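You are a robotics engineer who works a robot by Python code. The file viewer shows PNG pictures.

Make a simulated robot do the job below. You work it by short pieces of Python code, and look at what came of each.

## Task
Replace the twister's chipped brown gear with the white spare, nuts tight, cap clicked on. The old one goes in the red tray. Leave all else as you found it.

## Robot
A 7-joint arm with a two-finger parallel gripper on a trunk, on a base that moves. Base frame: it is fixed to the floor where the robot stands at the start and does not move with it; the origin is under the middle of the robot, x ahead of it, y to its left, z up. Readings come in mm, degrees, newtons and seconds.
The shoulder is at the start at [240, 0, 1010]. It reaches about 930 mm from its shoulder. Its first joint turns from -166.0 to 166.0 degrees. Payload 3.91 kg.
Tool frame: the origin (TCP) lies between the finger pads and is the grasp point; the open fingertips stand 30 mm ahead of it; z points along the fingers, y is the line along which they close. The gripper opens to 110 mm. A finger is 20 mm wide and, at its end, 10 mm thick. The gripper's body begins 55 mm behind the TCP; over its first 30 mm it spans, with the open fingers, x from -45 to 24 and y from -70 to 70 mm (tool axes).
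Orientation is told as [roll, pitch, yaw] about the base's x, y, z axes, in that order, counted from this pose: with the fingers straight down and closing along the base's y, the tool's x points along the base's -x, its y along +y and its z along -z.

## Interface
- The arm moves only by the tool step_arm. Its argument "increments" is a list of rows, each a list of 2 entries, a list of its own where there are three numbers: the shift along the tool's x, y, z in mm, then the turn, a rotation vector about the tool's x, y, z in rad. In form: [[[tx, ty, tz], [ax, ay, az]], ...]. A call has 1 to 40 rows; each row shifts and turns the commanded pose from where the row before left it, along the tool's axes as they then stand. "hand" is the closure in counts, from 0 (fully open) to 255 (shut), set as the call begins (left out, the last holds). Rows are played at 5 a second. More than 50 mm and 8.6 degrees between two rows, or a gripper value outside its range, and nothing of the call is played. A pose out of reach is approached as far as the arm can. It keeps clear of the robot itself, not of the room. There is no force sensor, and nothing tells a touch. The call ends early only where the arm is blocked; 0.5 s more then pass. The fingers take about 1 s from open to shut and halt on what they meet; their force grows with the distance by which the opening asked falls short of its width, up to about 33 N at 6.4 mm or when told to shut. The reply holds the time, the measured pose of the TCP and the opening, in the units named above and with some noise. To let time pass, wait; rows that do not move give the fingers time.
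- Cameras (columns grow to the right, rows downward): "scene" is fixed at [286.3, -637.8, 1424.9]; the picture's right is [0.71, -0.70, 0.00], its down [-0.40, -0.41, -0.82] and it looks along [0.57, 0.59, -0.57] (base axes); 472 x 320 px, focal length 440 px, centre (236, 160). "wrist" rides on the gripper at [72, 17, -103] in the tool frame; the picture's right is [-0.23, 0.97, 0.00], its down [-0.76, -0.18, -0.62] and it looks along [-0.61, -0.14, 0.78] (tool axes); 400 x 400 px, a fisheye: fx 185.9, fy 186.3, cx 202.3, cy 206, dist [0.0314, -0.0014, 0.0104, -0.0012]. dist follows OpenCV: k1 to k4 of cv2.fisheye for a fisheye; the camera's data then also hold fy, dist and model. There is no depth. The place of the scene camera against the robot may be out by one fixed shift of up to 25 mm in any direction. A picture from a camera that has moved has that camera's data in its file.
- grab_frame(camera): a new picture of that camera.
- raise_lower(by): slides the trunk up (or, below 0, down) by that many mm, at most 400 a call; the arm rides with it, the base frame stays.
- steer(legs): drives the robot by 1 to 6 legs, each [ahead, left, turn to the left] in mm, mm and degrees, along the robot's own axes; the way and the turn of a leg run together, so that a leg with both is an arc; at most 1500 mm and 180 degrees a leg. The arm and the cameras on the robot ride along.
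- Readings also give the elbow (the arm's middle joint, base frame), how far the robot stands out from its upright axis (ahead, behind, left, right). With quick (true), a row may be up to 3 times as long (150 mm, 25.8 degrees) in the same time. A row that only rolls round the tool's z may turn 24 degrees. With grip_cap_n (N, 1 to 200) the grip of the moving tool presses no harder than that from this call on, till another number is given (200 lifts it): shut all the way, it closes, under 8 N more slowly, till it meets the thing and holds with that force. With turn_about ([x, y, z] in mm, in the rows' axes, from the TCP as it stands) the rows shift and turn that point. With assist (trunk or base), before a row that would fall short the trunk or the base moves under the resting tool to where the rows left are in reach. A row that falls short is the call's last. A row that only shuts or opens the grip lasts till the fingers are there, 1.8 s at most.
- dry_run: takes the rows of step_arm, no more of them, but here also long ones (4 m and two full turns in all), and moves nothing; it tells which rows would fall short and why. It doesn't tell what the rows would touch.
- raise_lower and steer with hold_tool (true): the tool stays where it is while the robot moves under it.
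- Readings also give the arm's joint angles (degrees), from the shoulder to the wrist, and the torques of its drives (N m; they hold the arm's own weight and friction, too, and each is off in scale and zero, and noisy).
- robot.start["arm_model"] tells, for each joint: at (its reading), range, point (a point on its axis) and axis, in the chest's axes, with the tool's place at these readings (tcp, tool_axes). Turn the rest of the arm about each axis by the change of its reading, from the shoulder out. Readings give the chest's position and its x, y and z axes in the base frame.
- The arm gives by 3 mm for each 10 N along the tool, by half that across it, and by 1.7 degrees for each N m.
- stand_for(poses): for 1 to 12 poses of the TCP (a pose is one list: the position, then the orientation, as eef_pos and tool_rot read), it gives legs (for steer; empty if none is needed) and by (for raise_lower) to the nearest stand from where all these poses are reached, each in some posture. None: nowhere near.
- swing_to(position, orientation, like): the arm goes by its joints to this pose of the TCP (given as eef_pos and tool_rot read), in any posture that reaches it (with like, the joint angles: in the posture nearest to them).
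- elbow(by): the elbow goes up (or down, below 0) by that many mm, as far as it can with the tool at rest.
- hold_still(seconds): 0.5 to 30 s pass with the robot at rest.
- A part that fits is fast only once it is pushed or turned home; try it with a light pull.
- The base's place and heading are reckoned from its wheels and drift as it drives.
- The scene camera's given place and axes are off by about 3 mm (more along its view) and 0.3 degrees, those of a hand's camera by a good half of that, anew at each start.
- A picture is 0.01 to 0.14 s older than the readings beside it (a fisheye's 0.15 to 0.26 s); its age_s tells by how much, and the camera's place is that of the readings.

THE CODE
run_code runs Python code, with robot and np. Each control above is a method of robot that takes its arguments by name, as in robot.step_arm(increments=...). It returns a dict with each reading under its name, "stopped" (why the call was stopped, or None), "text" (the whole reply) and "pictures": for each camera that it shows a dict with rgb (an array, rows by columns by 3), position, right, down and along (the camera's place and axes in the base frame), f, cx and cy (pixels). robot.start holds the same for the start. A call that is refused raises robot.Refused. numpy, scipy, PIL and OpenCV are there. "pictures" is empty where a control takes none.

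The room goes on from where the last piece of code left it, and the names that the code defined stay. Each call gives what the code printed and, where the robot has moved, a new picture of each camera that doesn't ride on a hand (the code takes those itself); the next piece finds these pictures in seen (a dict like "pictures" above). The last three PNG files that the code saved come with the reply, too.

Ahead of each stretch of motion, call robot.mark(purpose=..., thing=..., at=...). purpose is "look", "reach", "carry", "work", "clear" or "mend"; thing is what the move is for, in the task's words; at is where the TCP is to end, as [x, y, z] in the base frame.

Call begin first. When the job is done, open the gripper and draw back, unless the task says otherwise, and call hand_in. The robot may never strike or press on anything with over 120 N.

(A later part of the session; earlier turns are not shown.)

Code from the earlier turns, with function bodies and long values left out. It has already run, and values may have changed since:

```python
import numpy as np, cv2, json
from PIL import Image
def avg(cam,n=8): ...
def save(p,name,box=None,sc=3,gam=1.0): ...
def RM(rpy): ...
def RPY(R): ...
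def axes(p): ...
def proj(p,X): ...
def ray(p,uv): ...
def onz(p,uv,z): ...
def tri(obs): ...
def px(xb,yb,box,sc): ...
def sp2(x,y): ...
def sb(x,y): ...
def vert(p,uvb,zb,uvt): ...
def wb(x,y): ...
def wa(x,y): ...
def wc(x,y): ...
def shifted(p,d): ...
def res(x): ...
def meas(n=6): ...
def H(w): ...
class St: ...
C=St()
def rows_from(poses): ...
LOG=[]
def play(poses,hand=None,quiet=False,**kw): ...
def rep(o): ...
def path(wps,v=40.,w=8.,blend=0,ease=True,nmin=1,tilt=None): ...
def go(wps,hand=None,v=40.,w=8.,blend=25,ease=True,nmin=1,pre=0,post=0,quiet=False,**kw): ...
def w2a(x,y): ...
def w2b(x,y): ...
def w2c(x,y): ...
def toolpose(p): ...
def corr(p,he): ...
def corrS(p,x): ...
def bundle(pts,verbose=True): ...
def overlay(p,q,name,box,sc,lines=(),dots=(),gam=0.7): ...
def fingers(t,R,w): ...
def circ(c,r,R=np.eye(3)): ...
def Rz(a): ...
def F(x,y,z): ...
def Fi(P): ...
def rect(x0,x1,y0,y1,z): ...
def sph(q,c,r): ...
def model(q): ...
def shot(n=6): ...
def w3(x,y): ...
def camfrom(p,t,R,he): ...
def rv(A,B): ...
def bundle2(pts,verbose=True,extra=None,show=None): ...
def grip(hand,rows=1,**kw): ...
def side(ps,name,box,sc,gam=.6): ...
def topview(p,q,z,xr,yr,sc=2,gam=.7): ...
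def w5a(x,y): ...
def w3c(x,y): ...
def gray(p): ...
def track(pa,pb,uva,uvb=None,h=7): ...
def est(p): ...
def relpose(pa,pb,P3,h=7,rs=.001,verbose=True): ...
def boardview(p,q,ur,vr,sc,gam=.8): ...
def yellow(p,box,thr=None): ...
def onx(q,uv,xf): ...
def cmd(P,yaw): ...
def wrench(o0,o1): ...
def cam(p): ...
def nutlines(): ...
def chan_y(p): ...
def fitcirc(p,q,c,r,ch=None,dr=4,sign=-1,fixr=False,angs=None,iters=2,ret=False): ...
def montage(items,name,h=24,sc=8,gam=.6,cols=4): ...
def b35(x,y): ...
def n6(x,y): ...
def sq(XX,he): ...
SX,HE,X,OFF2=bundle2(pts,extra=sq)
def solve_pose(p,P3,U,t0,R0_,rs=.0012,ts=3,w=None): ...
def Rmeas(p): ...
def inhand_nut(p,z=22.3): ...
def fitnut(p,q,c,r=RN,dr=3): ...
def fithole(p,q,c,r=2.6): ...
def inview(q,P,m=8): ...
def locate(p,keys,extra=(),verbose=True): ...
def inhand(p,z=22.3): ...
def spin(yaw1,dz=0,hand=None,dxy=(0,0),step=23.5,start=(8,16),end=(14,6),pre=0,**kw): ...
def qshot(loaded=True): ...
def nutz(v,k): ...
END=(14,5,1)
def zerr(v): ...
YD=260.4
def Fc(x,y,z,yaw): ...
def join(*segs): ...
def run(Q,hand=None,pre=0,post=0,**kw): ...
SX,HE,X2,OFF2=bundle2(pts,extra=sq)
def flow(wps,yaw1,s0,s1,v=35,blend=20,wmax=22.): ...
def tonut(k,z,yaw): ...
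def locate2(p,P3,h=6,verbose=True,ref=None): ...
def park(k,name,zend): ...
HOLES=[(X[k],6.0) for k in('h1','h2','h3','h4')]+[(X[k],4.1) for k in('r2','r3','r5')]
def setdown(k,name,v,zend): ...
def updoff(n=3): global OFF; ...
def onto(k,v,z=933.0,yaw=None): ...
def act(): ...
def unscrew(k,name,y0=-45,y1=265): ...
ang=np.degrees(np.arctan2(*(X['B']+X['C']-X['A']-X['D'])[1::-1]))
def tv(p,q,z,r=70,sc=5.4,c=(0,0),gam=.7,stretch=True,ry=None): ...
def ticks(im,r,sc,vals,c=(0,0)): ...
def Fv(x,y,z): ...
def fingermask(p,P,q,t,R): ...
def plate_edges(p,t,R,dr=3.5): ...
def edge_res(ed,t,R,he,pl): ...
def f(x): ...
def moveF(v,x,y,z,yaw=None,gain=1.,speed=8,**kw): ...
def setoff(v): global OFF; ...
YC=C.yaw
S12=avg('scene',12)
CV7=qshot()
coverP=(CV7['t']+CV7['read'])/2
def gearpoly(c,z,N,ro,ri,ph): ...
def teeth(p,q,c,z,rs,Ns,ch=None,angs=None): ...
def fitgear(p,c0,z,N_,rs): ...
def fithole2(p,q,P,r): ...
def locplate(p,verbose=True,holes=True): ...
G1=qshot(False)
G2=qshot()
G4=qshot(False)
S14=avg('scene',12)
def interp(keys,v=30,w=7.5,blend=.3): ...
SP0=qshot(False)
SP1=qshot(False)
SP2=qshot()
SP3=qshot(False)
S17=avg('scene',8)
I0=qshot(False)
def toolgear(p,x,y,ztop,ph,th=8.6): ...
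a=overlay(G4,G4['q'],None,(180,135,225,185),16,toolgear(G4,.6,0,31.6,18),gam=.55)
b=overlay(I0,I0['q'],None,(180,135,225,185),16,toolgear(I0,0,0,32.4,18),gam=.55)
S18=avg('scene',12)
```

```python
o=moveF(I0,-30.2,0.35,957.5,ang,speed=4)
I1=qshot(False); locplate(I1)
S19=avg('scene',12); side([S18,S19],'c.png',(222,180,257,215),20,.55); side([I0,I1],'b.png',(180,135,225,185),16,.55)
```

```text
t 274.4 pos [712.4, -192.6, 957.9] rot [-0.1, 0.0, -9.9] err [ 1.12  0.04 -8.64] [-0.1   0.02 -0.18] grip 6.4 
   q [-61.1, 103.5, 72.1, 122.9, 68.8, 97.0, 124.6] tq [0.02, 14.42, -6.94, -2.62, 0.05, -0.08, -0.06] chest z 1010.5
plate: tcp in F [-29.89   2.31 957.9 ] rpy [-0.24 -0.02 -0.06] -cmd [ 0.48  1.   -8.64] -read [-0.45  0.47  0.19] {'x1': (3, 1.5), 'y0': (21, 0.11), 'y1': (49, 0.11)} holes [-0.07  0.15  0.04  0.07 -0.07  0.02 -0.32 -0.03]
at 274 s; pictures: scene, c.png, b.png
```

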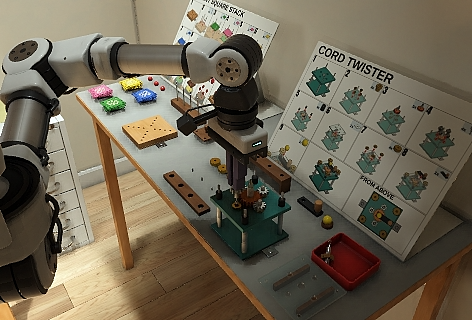

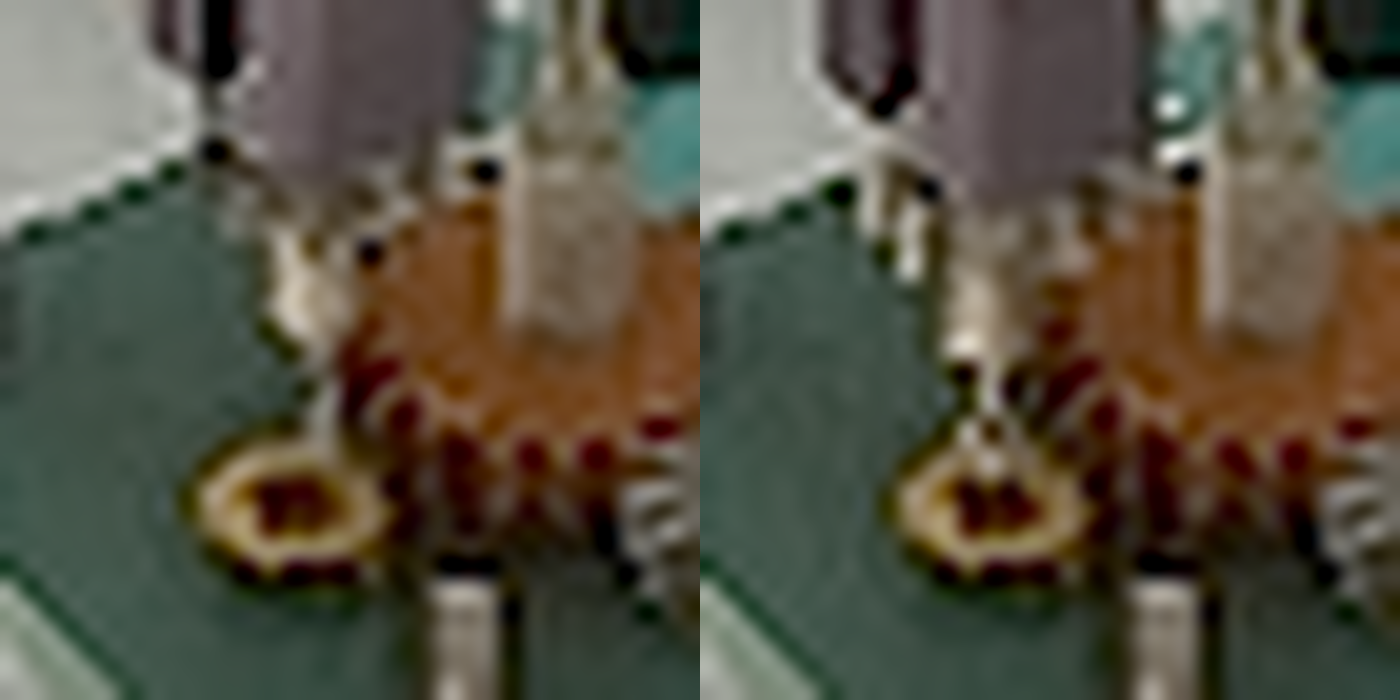

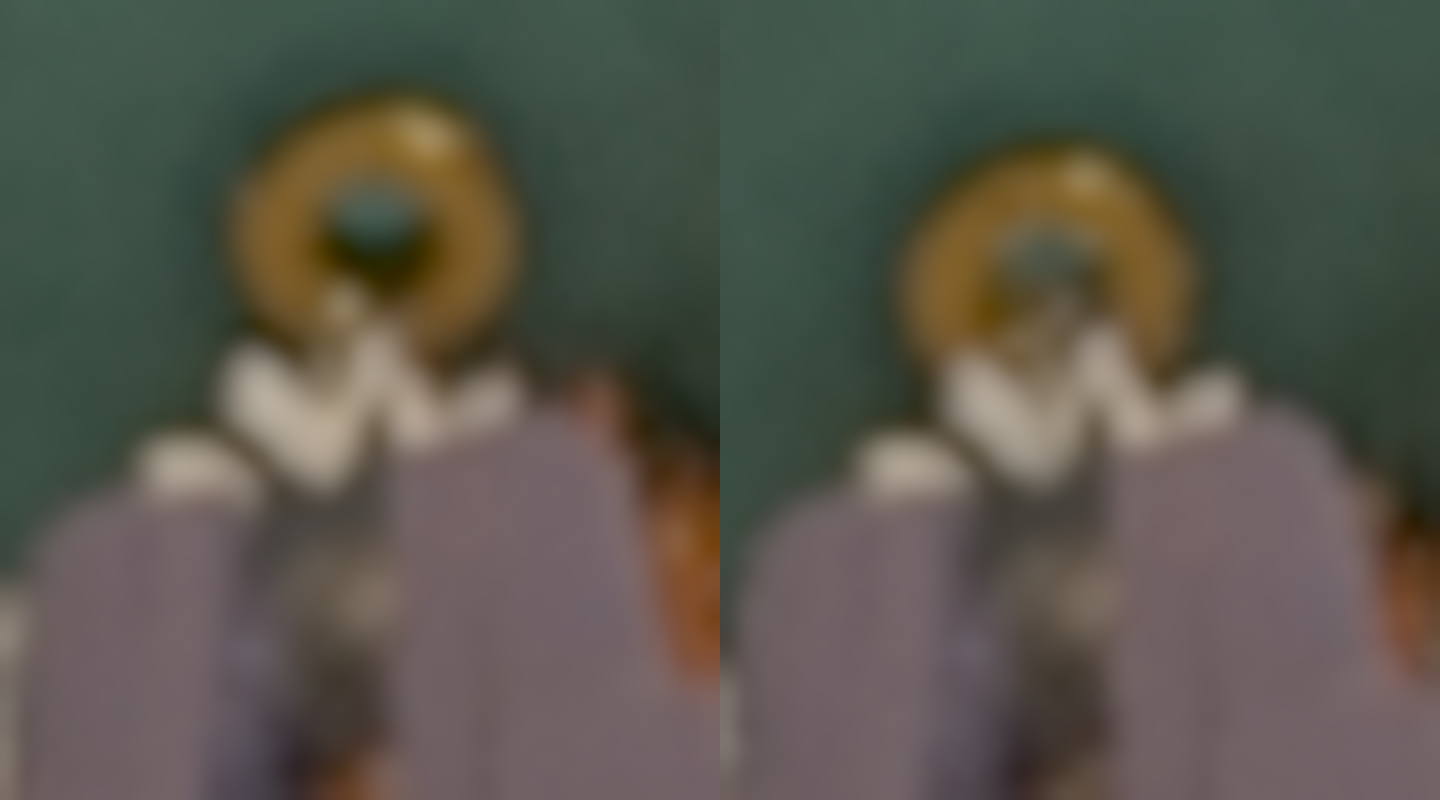

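```python
o=moveF(I1,-30.3,0.6,957.3,None,ease=False,post=2)
I2=qshot(False); locplate(I2)
S20=avg('scene',12); side([S19,S20],'c.png',(222,180,257,215),20,.55); side([I1,I2],'b.png',(180,135,225,185),16,.55)
```

```text
t 275.1 pos [710.9, -195.5, 956.1] rot [-0.1, 0.0, -9.9] err [ 0.31 -1.25 -9.84] [-0.1   0.02 -0.18] grip 6.4 
   q [-60.8, 103.6, 72.2, 123.0, 68.8, 96.8, 124.2] tq [0.18, 13.58, -6.7, -2.66, 0.01, -0.07, -0.03] chest z 1010.5
plate: tcp in F [-30.49  -0.22 956.82] rpy [-0.12 -0.03 -0.12] -cmd [ 0.15  0.22 -9.12] -read [-0.08  0.66  0.36] {'x1': (5, 0.38), 'y0': (19, 0.1), 'y1': (49, 0.1)} holes [-0.    0.04 -0.1   0.07 -0.16  0.08 -0.31  0.04]
at 275 s; pictures: scene, c.png, b.png
```

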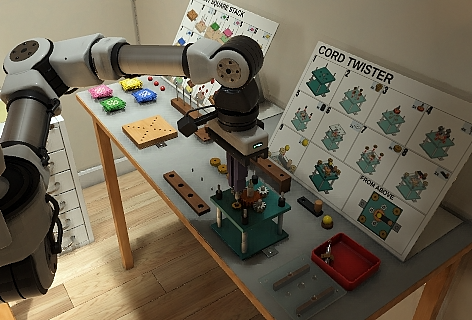

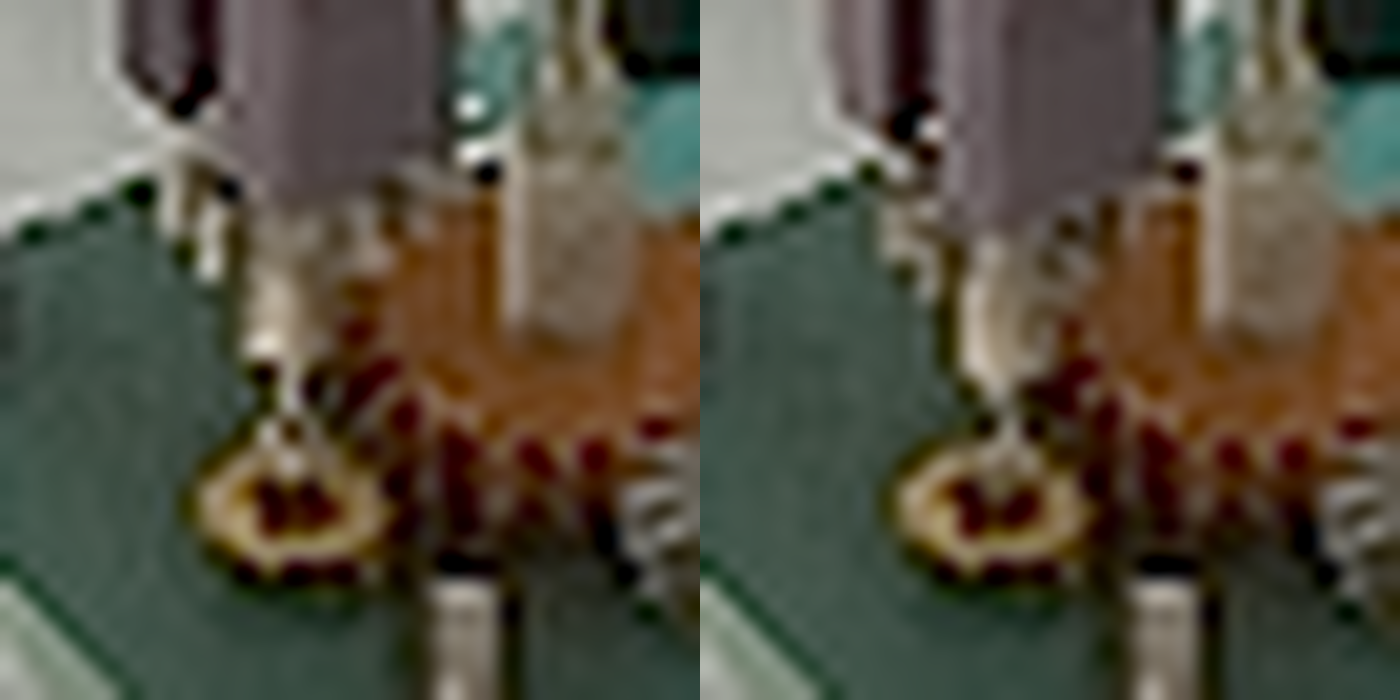

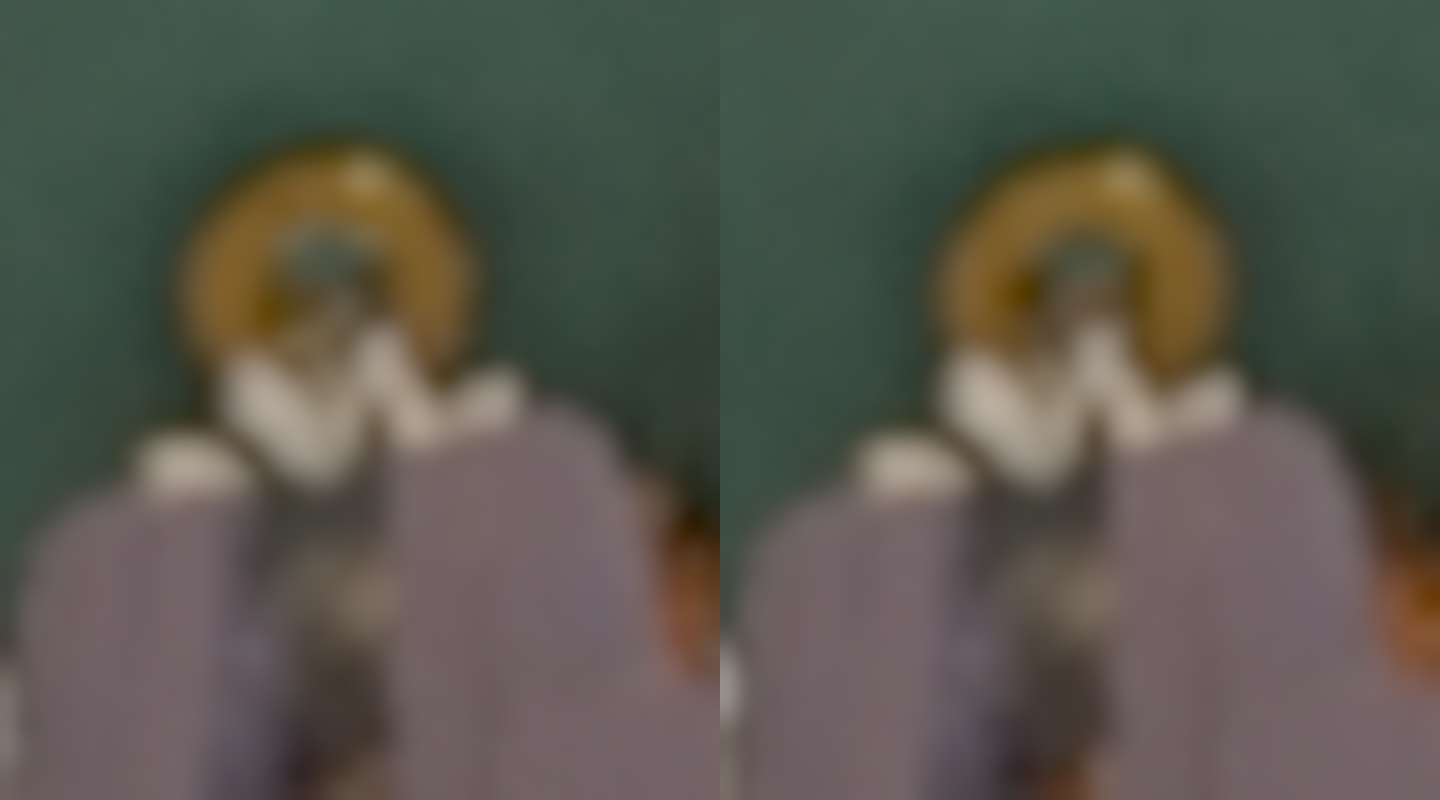

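```python
OFF=np.array([0.1,0.1,-9.1])
def feed(x,y,zs,v=2.5,lag=1.3,loc=None):
    for z in zs:
        o=go([Fc(x,y,z,C.yaw)],v=v,post=2,quiet=True); p=qshot(); (loc or locplate)(p,verbose=False)
        print('z',z,'tcp',Fi(p['bt']),'lag',round(p['bt'][2]-z,2),'read lag',round((p['t'][2]+p['read'][2])/2-z,2),'tq',o['joint torques'],o['grip_width'],o['stopped'])
        if p['bt'][2]-z>lag or o['stopped']: print('blocked'); return p,False
    return p,True
robot.mark(purpose='work',thing='white spare gear',at=list(F(-30,0,923.3)))
I3,ok=feed(-30.3,.4,[951,944,939,933.5])
S21=avg('scene',12); side([S20,S21],'c.png',(222,180,257,215),20,.55); side([I2,I3],'b.png',(180,135,225,185),16,.55)
```

```text
z 951 tcp [-30.22   0.95 950.71] lag -0.29 read lag -0.88 tq [0.05, 13.49, -6.89, -2.25, 0.14, -0.1, -0.07] 6.4 None
z 944 tcp [-30.74   0.57 944.29] lag 0.29 read lag -0.65 tq [0.36, 14.08, -7.2, -2.36, 0.04, -0.1, -0.07] 6.4 None
z 939 tcp [-30.03   0.42 938.17] lag -0.83 read lag -1.42 tq [0.41, 14.07, -6.95, -2.12, 0.04, -0.08, -0.05] 6.4 None
z 933.5 tcp [-30.27   0.39 933.16] lag -0.34 read lag -1.11 tq [0.46, 13.6, -6.74, -1.88, 0.1, -0.14, -0.08] 6.4 None
at 281 s; pictures: scene, c.png, b.png
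```

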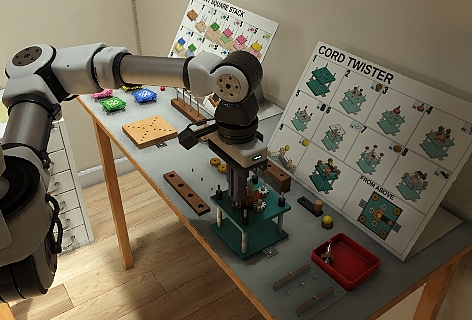

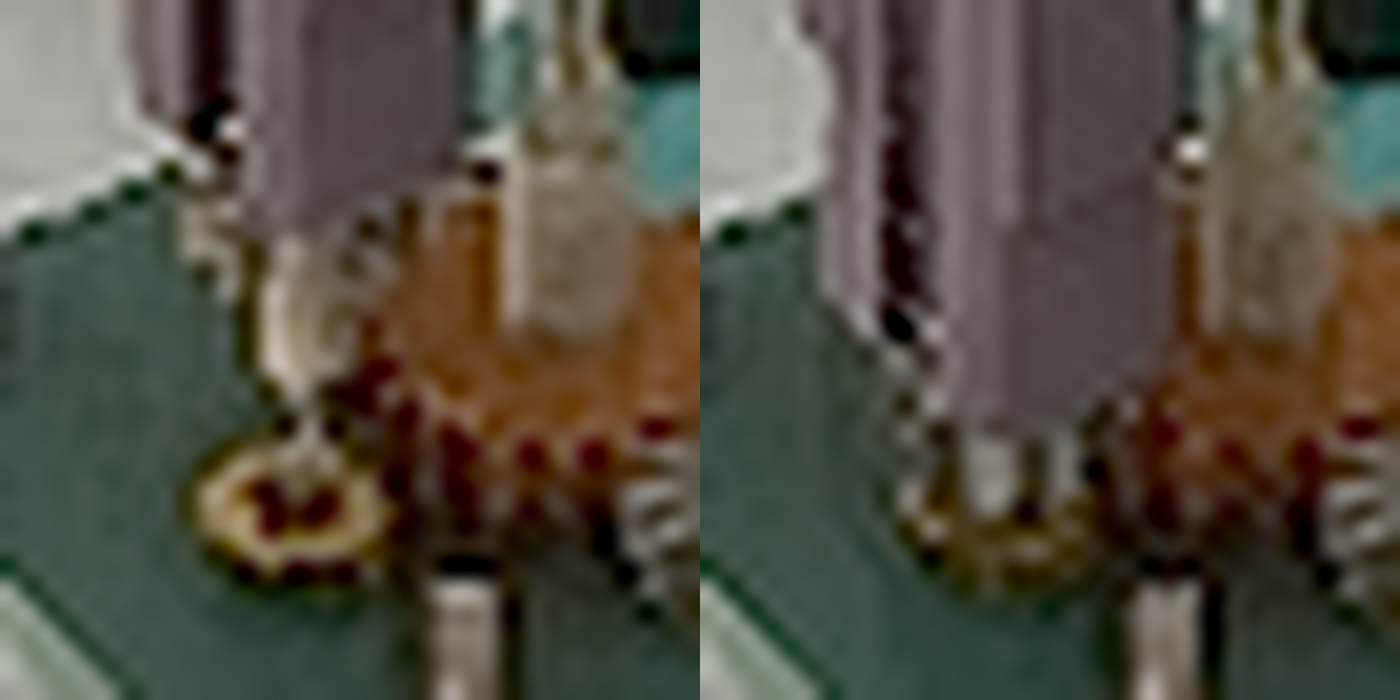

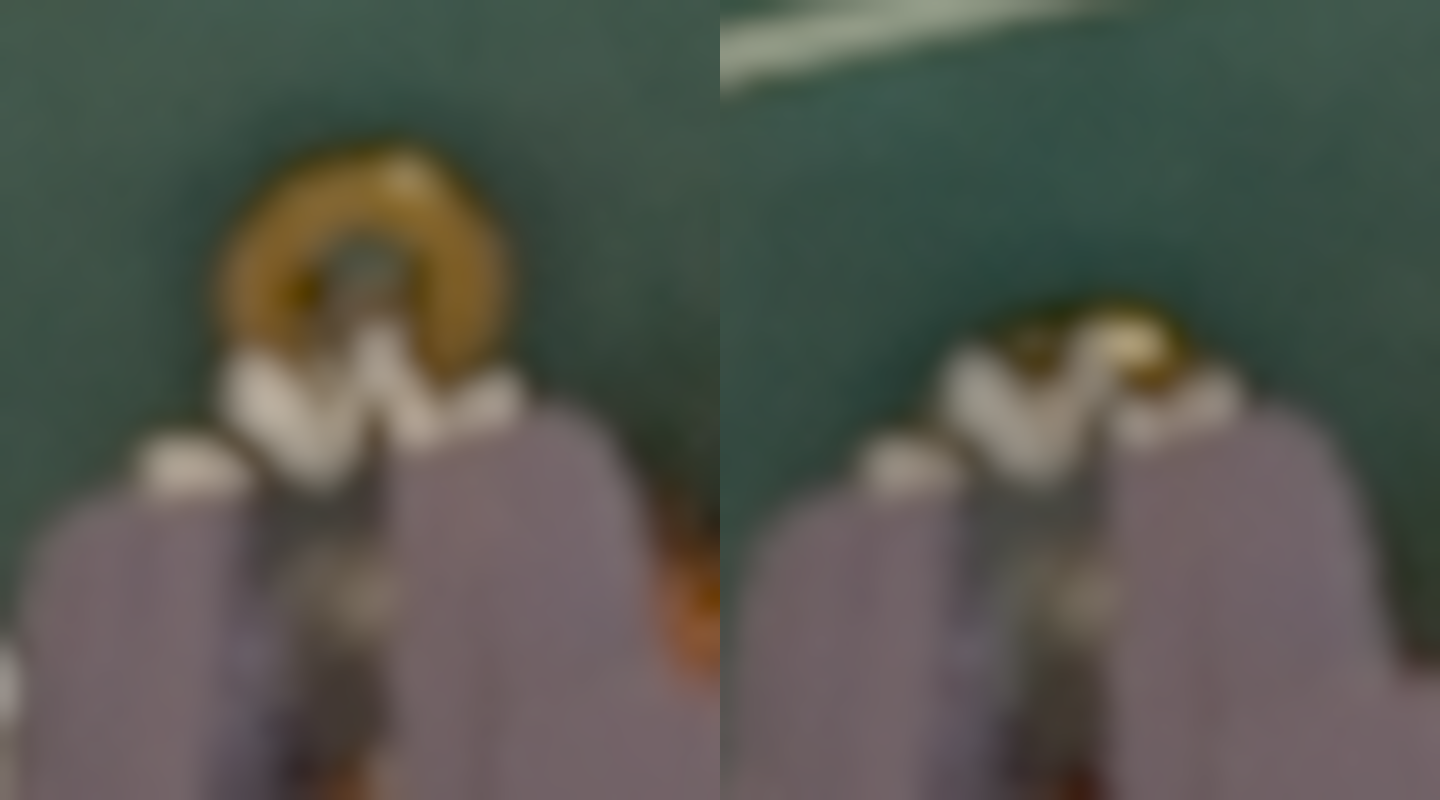

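```python
I4,ok=feed(-30.2,.3,[929.5,925.5,921.5])
S22=avg('scene',12); side([S21,S22],'c.png',(222,180,257,215),20,.55); side([G2,I4],'b.png',(180,135,225,185),16,.55)
```

```text
z 929.5 tcp [-30.44   0.27 929.31] lag -0.19 read lag -1.1 tq [-0.05, 13.74, -6.6, -2.02, 0.08, -0.1, -0.1] 6.4 None
z 925.5 tcp [-30.34   0.26 925.23] lag -0.27 read lag -0.27 tq [0.22, 13.85, -6.15, -1.73, 0.13, -0.13, -0.09] 6.4 None
z 921.5 tcp [-30.58   0.28 925.26] lag 3.76 read lag 3.48 tq [0.33, 12.45, -3.6, -1.02, 0.01, -0.16, -0.08] 6.4 None
blocked
at 284 s; pictures: scene, c.png, b.png
```

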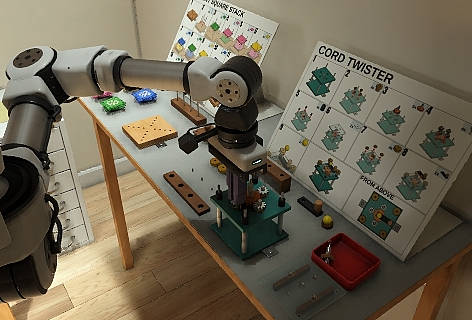

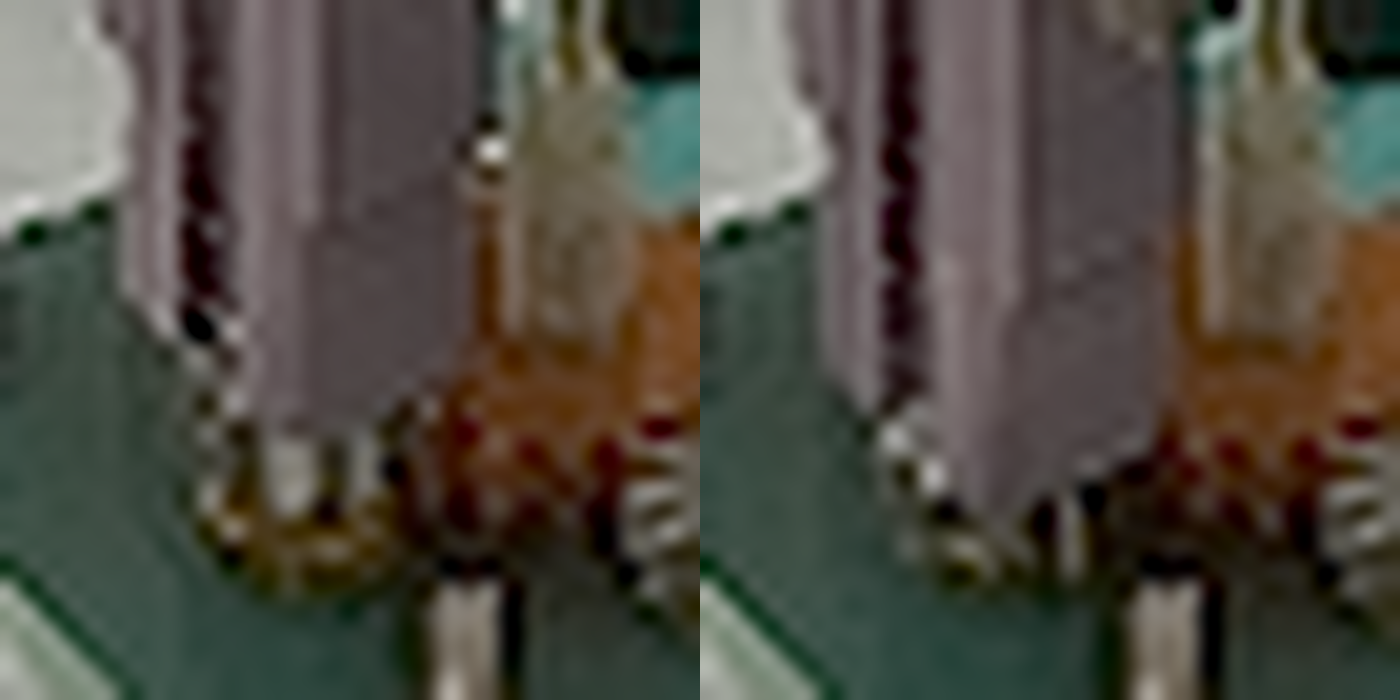

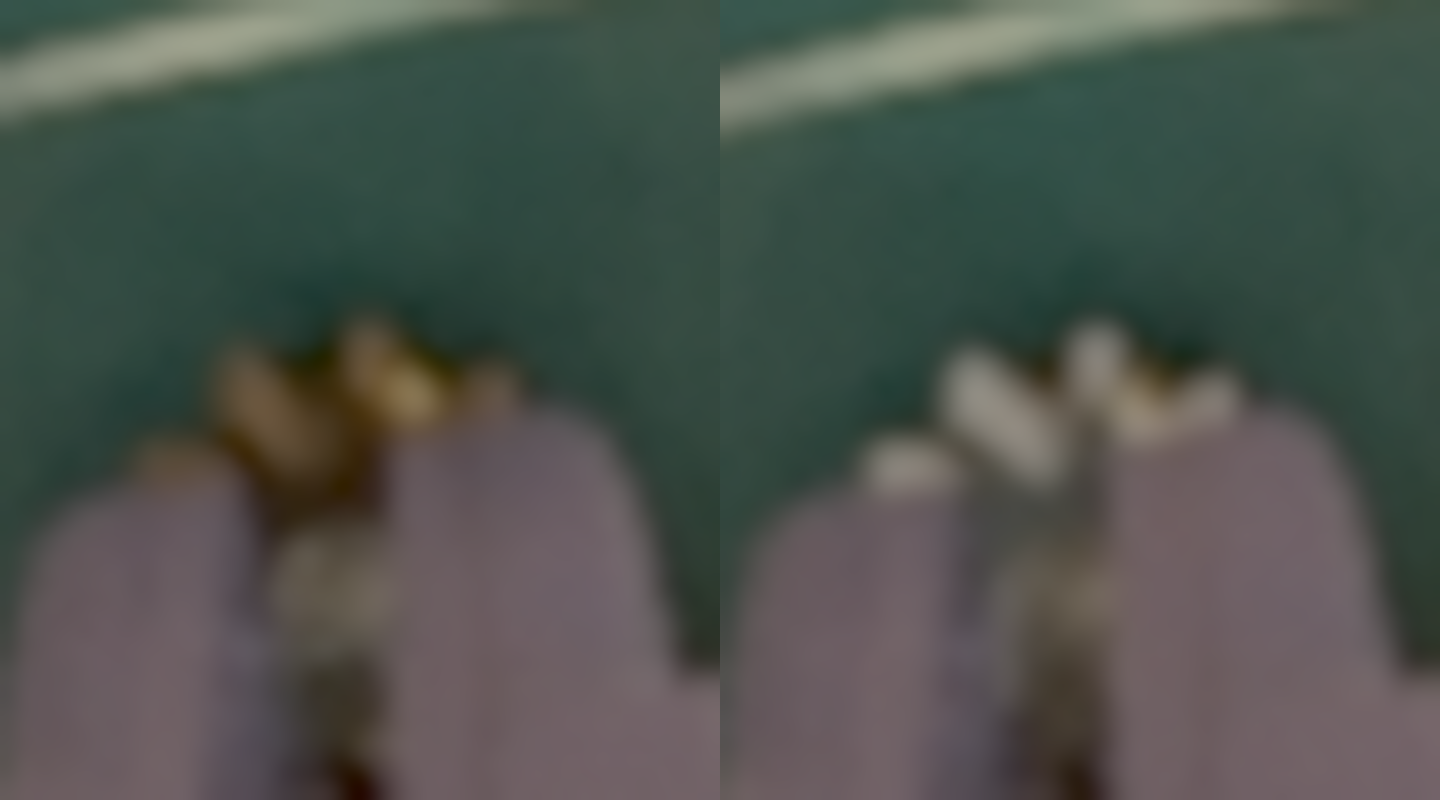

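```python
robot.mark(purpose='clear',thing='white spare gear',at=list(F(-30,0,968)))
o=go([Fc(-30.2,.3,925.3,C.yaw)],hand=H(24),ease=False,post=2)
I5=qshot(False); locplate(I5)
def L_(z): return [circ(F(-30,.2,z+10),4),(gearpoly((-30,.2),z,10,12,7.5,18),1),(gearpoly((-30,.2),z-8.6,10,12,7.5,18),2)]
a=overlay(G1,G1['q'],None,(180,145,225,195),16,L_(891),gam=.55); b=overlay(I5,I5['q'],None,(180,145,225,195),16,L_(891),gam=.55)
Image.fromarray(np.concatenate([a,b],1)).save('a.png')
```

```text
t 285.1 pos [710.6, -193.0, 925.5] rot [0.0, -0.1, -9.8] err [-0.42  0.67 -8.9 ] [-0.02 -0.1  -0.08] grip 24.6 
   q [-61.1, 101.4, 75.8, 125.2, 72.6, 94.6, 123.6] tq [-0.25, 13.5, -6.99, -1.7, 0.14, -0.13, -0.06] chest z 1010.0
plate: tcp in F [-30.4    0.21 925.2 ] rpy [-0.08 -0.1  -0.03] -cmd [-0.12  0.04 -9.2 ] -read [ 0.92 -0.12  0.28] {'y0': (9, 0.09), 'y1': (45, 0.1)} holes [-0.02  0.   -0.14 -0.01 -0.1   0.07 -0.29 -0.03]
at 285 s; pictures: scene, a.png
```

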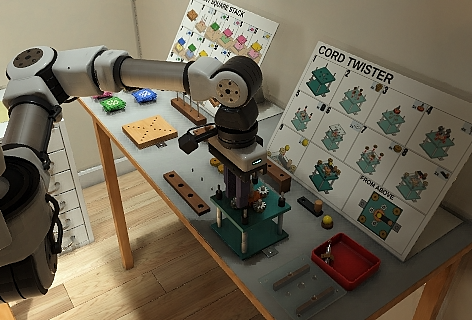

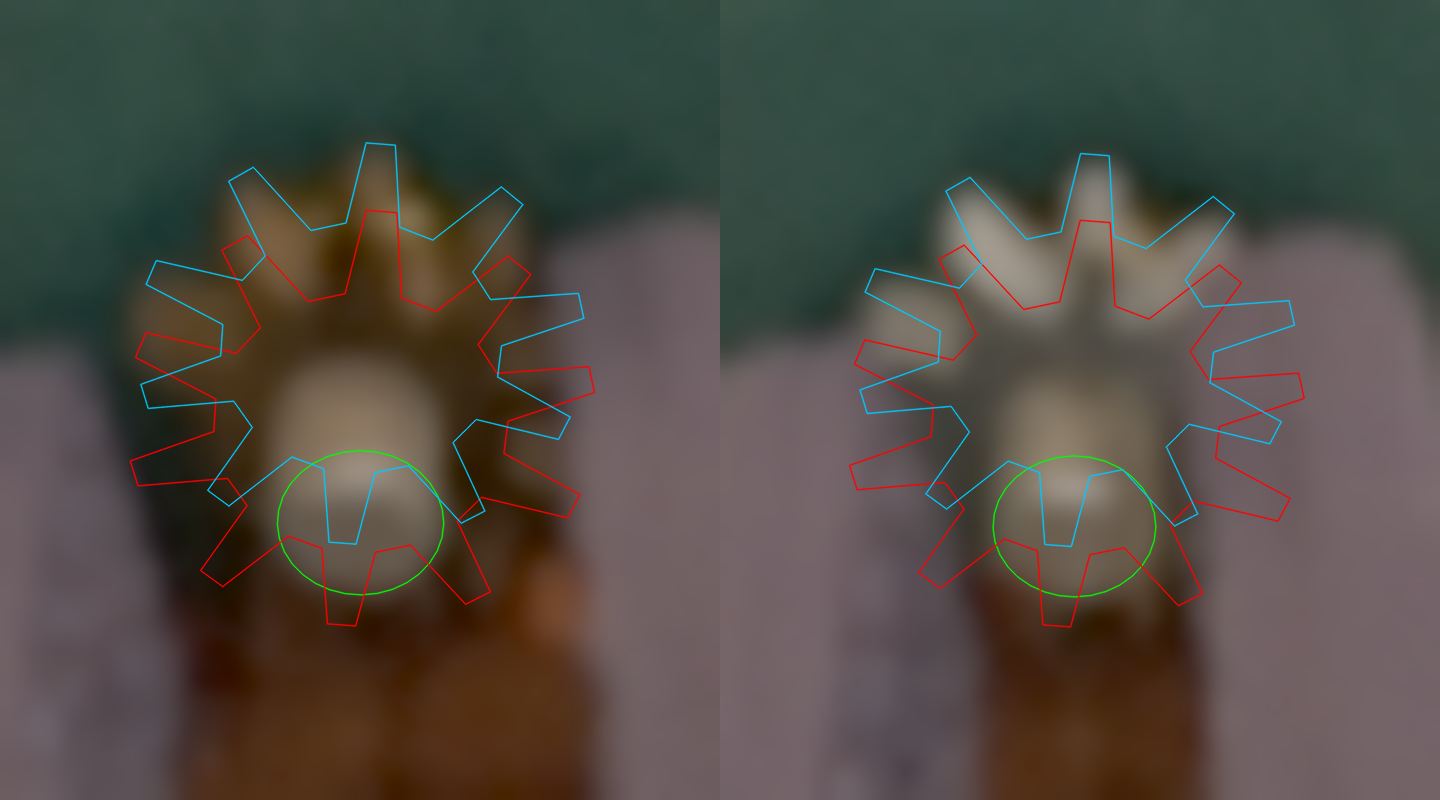

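```python
o=go([Fc(-30.2,.3,950,YC)],v=14,ease=False)
cf=Fi(coverP); print(cf)
robot.mark(purpose='reach',thing='clear cover',at=list(coverP))
o=go([Fc(-30,0,972,YC),Fc(cf[0],cf[1],972,YC),Fc(cf[0],cf[1],854,YC)],hand=0,v=30,blend=18,post=3)
K0=qshot(False); K0['bt']=(K0['t']+K0['read']+K0['cp']+OFF)/3; K0['bR']=Rmeas(K0); K0['q']=cam(K0)
def covermodel(t,R,zt=21.4,dx=0,dy=0):
    f=lambda x,y,z: t+R@np.array([-x+dx,y+dy,z])
    L=[[f(-53,-53,zt),f(-53,53,zt),f(53,53,zt),f(53,-53,zt),f(-53,-53,zt)]]
    for x,y,r in[(0,0,6),(-30,0,4.4),(30,0,4.4),(0,30,4.4),(0,-30,4.4),(42,42,3),(-42,42,3),(42,-42,3),(-42,-42,3)]: L.append(circ(f(x,y,zt),r))
    return L
a=overlay(CV7,camfrom(CV7,coverP,RM([0,0,YC]),HE),None,(100,80,290,240),4,covermodel(coverP,RM([0,0,YC])))
b=overlay(K0,K0['q'],None,(100,80,290,240),4,covermodel(coverP,RM([0,0,YC])))
Image.fromarray(np.concatenate([a,b],1)).save('a.png')
S23=avg('scene',12); side([S12,S23],'c.png',(225,175,275,215),15,.6); save(K0,'b.png',(100,130,300,240),6,.6)
```

```text
t 285.9 pos [710.6, -194.6, 950.9] rot [-0.1, -0.1, -9.9] err [-0.42 -0.93 -8.2 ] [-0.12 -0.08 -0.1 ] grip 24.6 
   q [-60.9, 103.0, 72.7, 123.8, 69.7, 96.5, 123.9] tq [0.83, 13.91, -6.81, -2.35, 0.0, -0.03, -0.11] chest z 1010.2
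[ -14.82 -169.78  838.95]
t 289.0 pos [697.3, -363.0, 853.7] rot [0.2, 0.0, -9.8] err [ 0.24  0.87 -9.4 ] [ 0.2  -0.03  0.  ] grip 109.9 
   q [-33.2, 104.4, 90.1, 121.5, 77.7, 82.6, 102.3] tq [0.0, 14.68, -7.32, -1.7, 0.01, -0.05, -0.08] chest z 1008.4
at 289 s; pictures: scene, a.png, c.png, b.png
```

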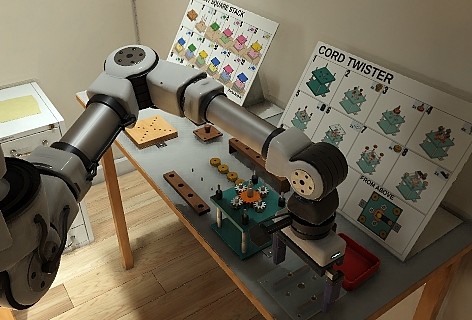

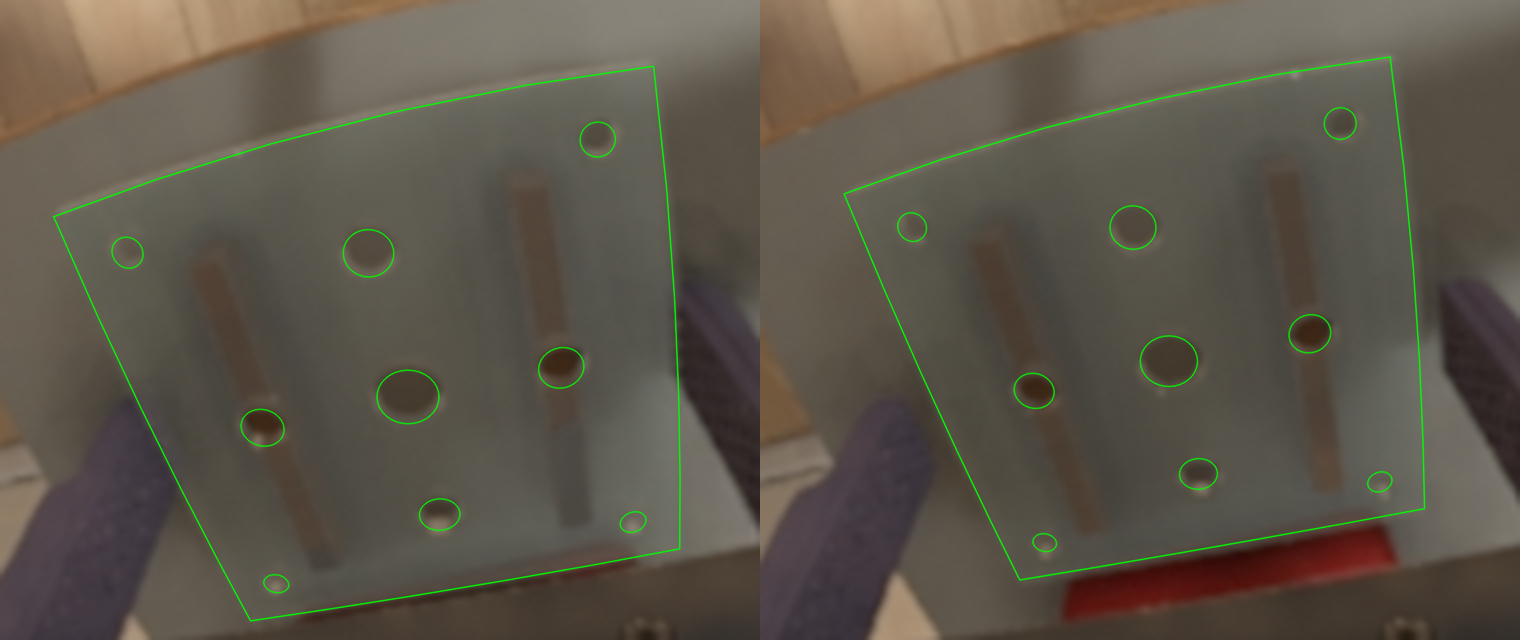

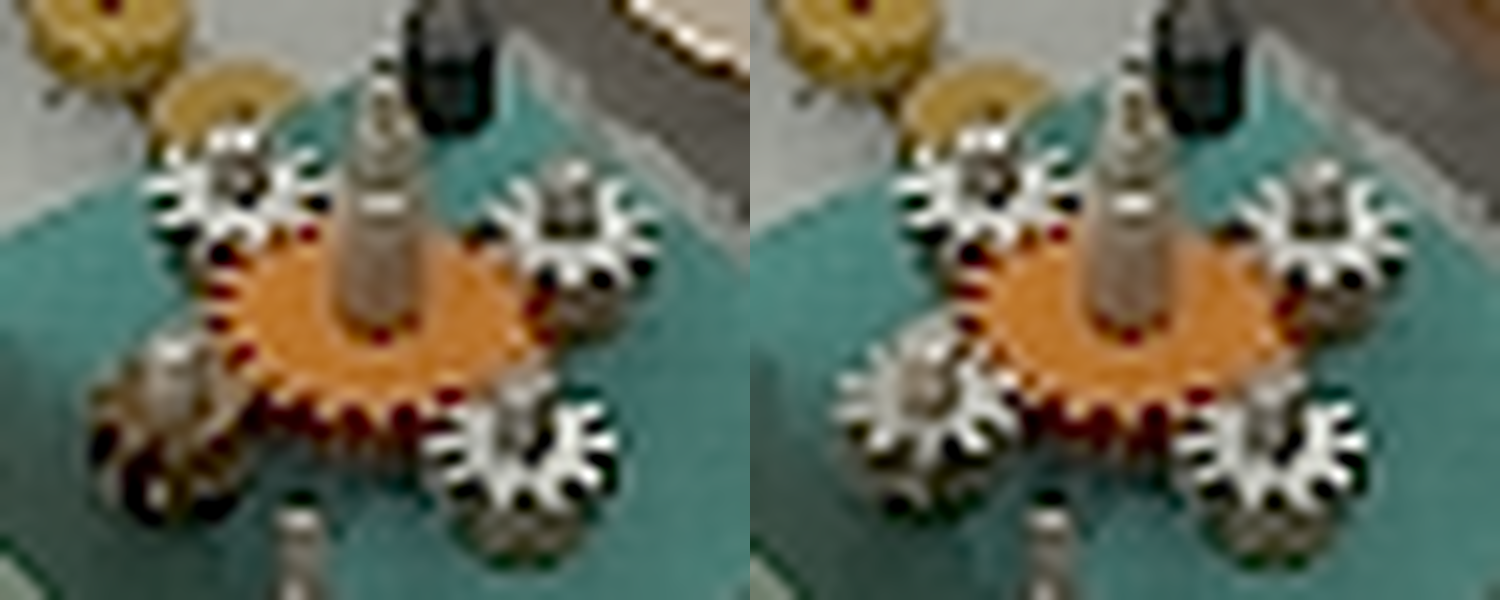

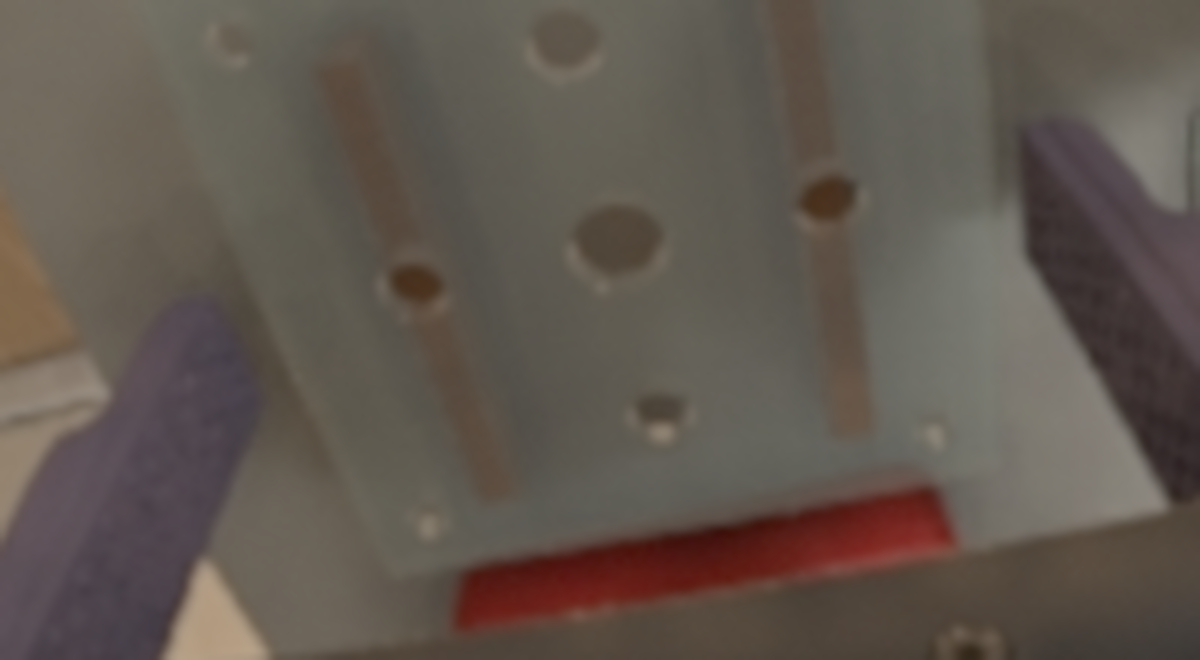

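```python
o=go([Fc(cf[0],cf[1],839.3,YC)],v=6,post=2)
K1=qshot(False)
UV=[px(370,250,(100,80),4),px(408,392,(100,80),4),px(598,136,(100,80),4),px(127,247,(100,80),4)]
sh=np.array([track(CV7,K1,uv,h=8)[0]-uv for uv in UV]); print(sh)
if abs(np.median(sh[:,0]))<2.2 and act()[2]<841:
    o=grip(255,rows=2); K2=qshot()
    print(np.array([track(CV7,K2,uv,h=8)[0]-uv for uv in UV]),wrench(LOG[-2][2],LOG[-1][2]))
    side([CV7,K2],'a.png',(100,80,290,240),4,.7)
```

```text
t 290.5 pos [697.1, -364.9, 838.8] rot [0.2, 0.0, -9.8] err [ 0.04 -1.03 -9.6 ] [ 0.2  -0.03  0.  ] grip 109.9 
   q [-32.9, 103.4, 91.9, 121.8, 79.5, 81.6, 101.9] tq [0.1, 15.08, -7.3, -1.36, 0.01, -0.06, -0.05] chest z 1008.4
[[0.53 1.27]
 [0.64 1.31]
 [0.9  1.13]
 [0.25 1.23]]
t 291.7 pos [697.5, -365.2, 838.8] rot [0.2, 0.0, -9.8] err [ 0.44 -1.33 -9.6 ] [ 0.2  -0.03  0.  ] grip 105.0 
   q [-32.8, 103.4, 91.9, 121.7, 79.5, 81.6, 101.9] tq [0.52, 14.99, -7.1, -1.31, 0.0, 0.02, -0.08] chest z 1008.4
[[-0.13  0.26]
 [ 0.01  0.48]
 [ 0.19  0.02]
 [-0.6   0.31]] [ 0.42 -0.09  0.2   0.05 -0.01  0.08 -0.03]
at 292 s; pictures: scene, a.png
```

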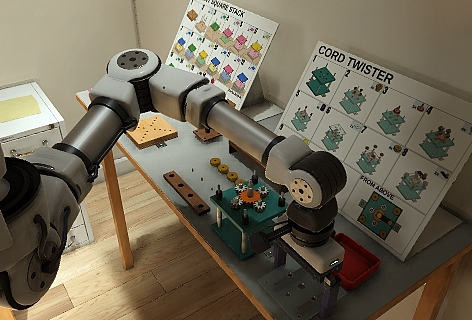

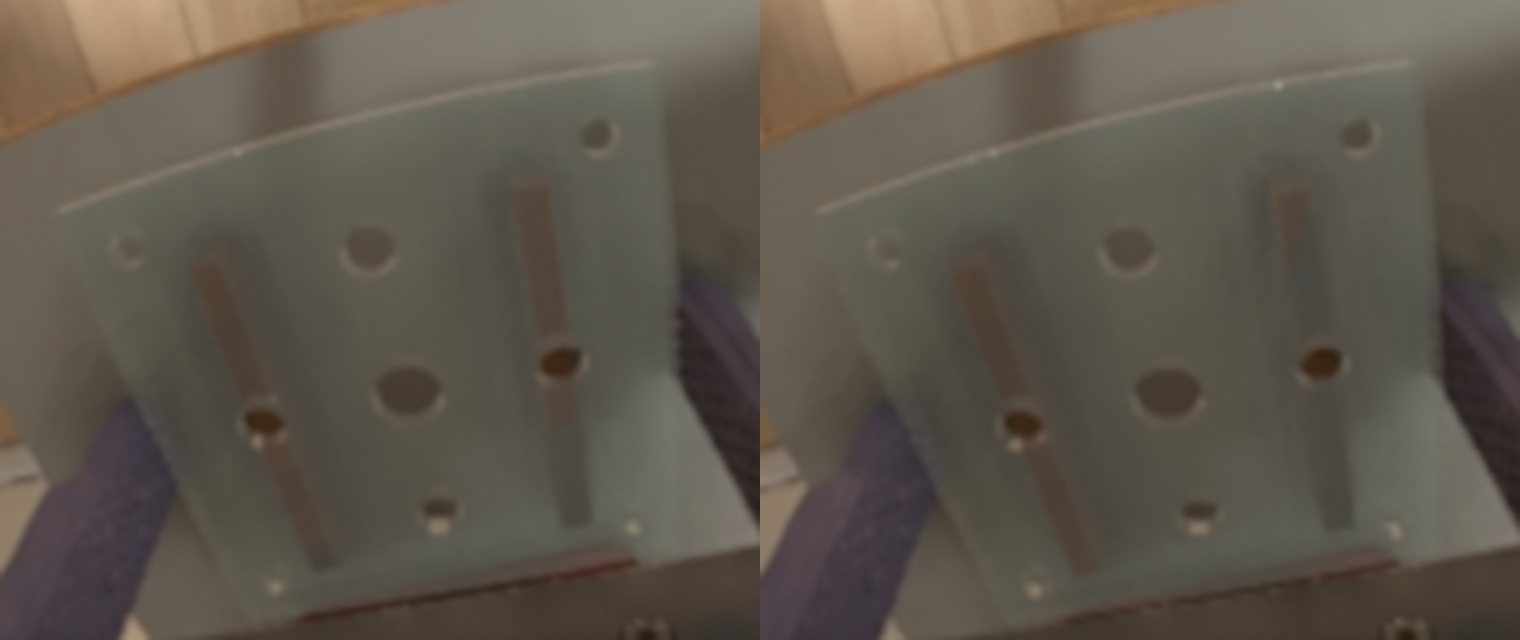

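```python
robot.mark(purpose='carry',thing='clear cover',at=list(F(0,0,918)))
OFF=np.array([0.1,0.0,-9.3])
o=run(join(([Fc(cf[0],cf[1],850,YC)],8,0,False),([Fc(cf[0],cf[1],980,YC),Fc(.3,-.2,980,YC),Fc(.3,-.2,964,YC)],28,14,True),([Fc(.3,-.2,949,YC)],5,0,True)),post=2)
K3=qshot(False); locplate(K3)
overlay(K3,K3['q'],'a.png',(105,85,275,225),8,covermodel(K3['bt'],K3['bR'],20.9,.3)+[(circ(np.r_[X[k][:2],909],2.5),1) for k in 'ABCD'])
```

```text
t 296.2 pos [742.3, -199.9, 948.2] rot [0.1, 0.0, -9.7] err [  1.32  -0.62 -10.1 ] [ 0.1  -0.02  0.1 ] grip 105.0 
   q [-57.3, 103.4, 74.9, 118.0, 71.1, 96.6, 126.2] tq [0.31, 14.37, -7.8, -2.25, 0.04, -0.07, -0.12] chest z 1008.6
plate: tcp in F [  0.08  -0.28 948.97] rpy [ 0.06 -0.03  0.08] -cmd [-0.13 -0.04 -9.33] -read [-0.86  0.9   0.53] {'x1': (38, 0.15), 'y0': (36, 0.1), 'y1': (20, 0.1)} holes [ 0.21  0.1   0.12  0.05  0.07  0.04 -0.15 -0.08]
at 296 s; pictures: scene, a.png
```

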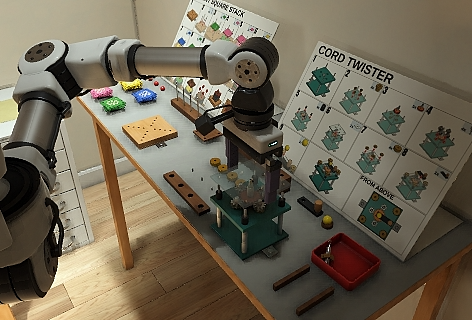

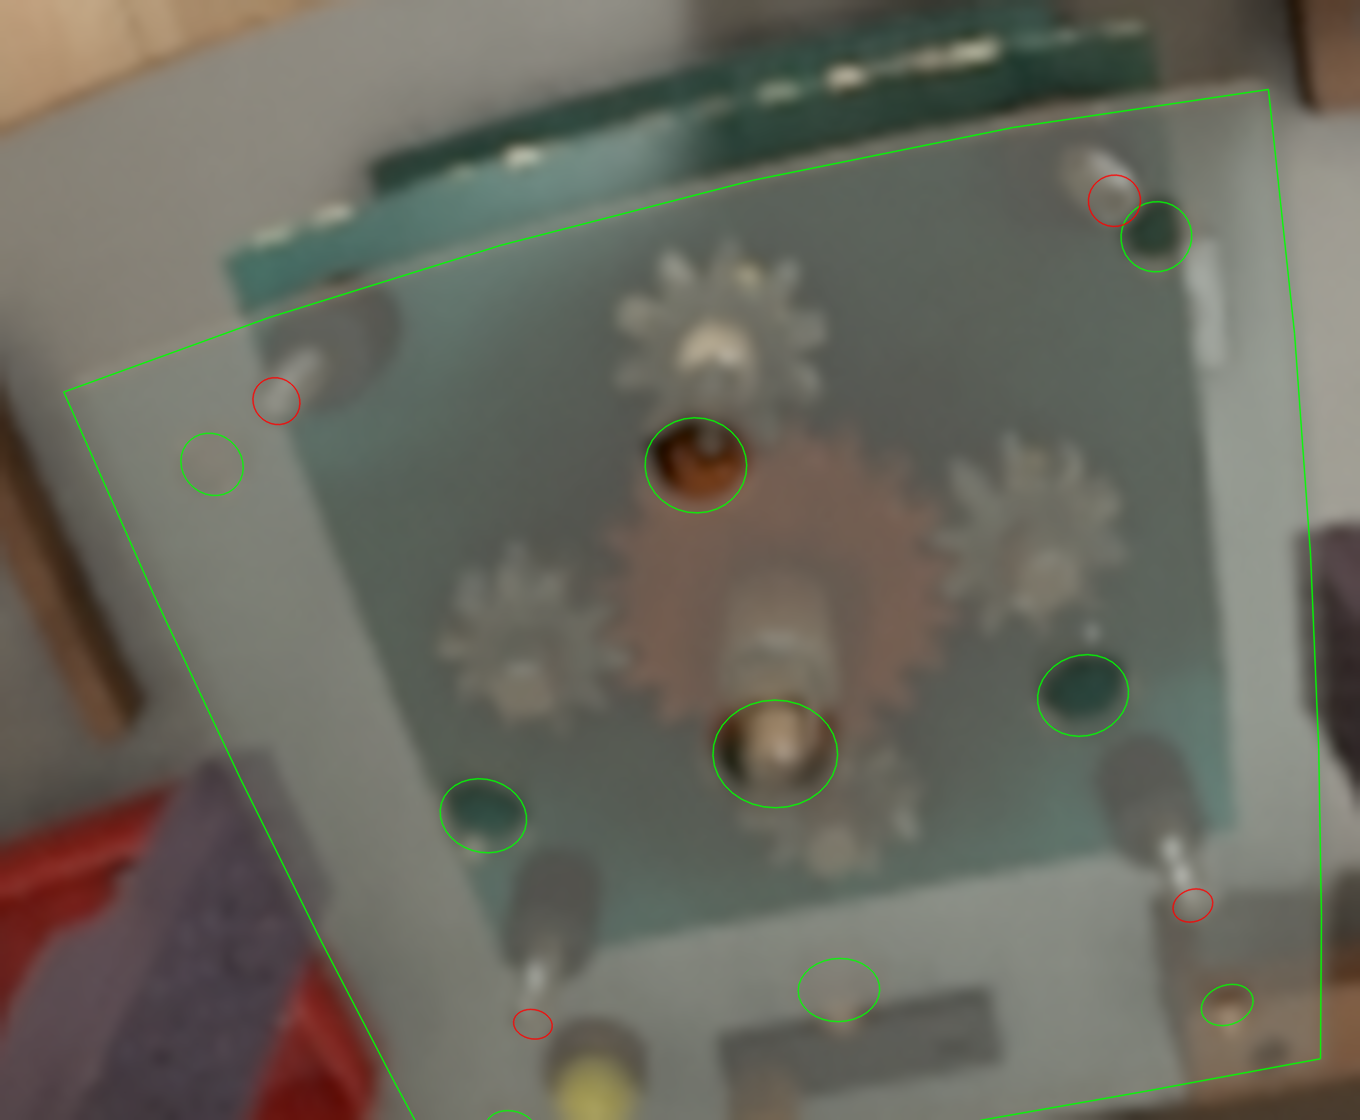

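```python
print(END, YD, YC)
p=avg('wrist',5); save(p,'w.png',None,2.5,1.0) if False else None
```

```text
(14, 5, 1) 260.4 -9.80365526900232
(p, name, box=None, sc=3, gam=1.0)
at 296 s; pictures: none, as the robot has not moved
```

```python
robot.mark(purpose='carry',thing='clear cover',at=list(F(.3,-.2,917.5)))
p,ok=feed(.3,-.2,[941,931],v=3)
save(p,'w.png',None,2.5)
```

```text
z 941 tcp [ -0.02  -0.26 940.86] lag -0.14 read lag 0.16 tq [0.16, 14.41, -7.55, -2.11, 0.07, -0.08, -0.07] 105.0 None
z 931 tcp [  0.64  -0.02 929.87] lag -1.13 read lag -0.38 tq [-0.01, 15.11, -7.47, -2.06, 0.04, 0.01, -0.03] 105.0 None
at 299 s; pictures: scene, w.png
```

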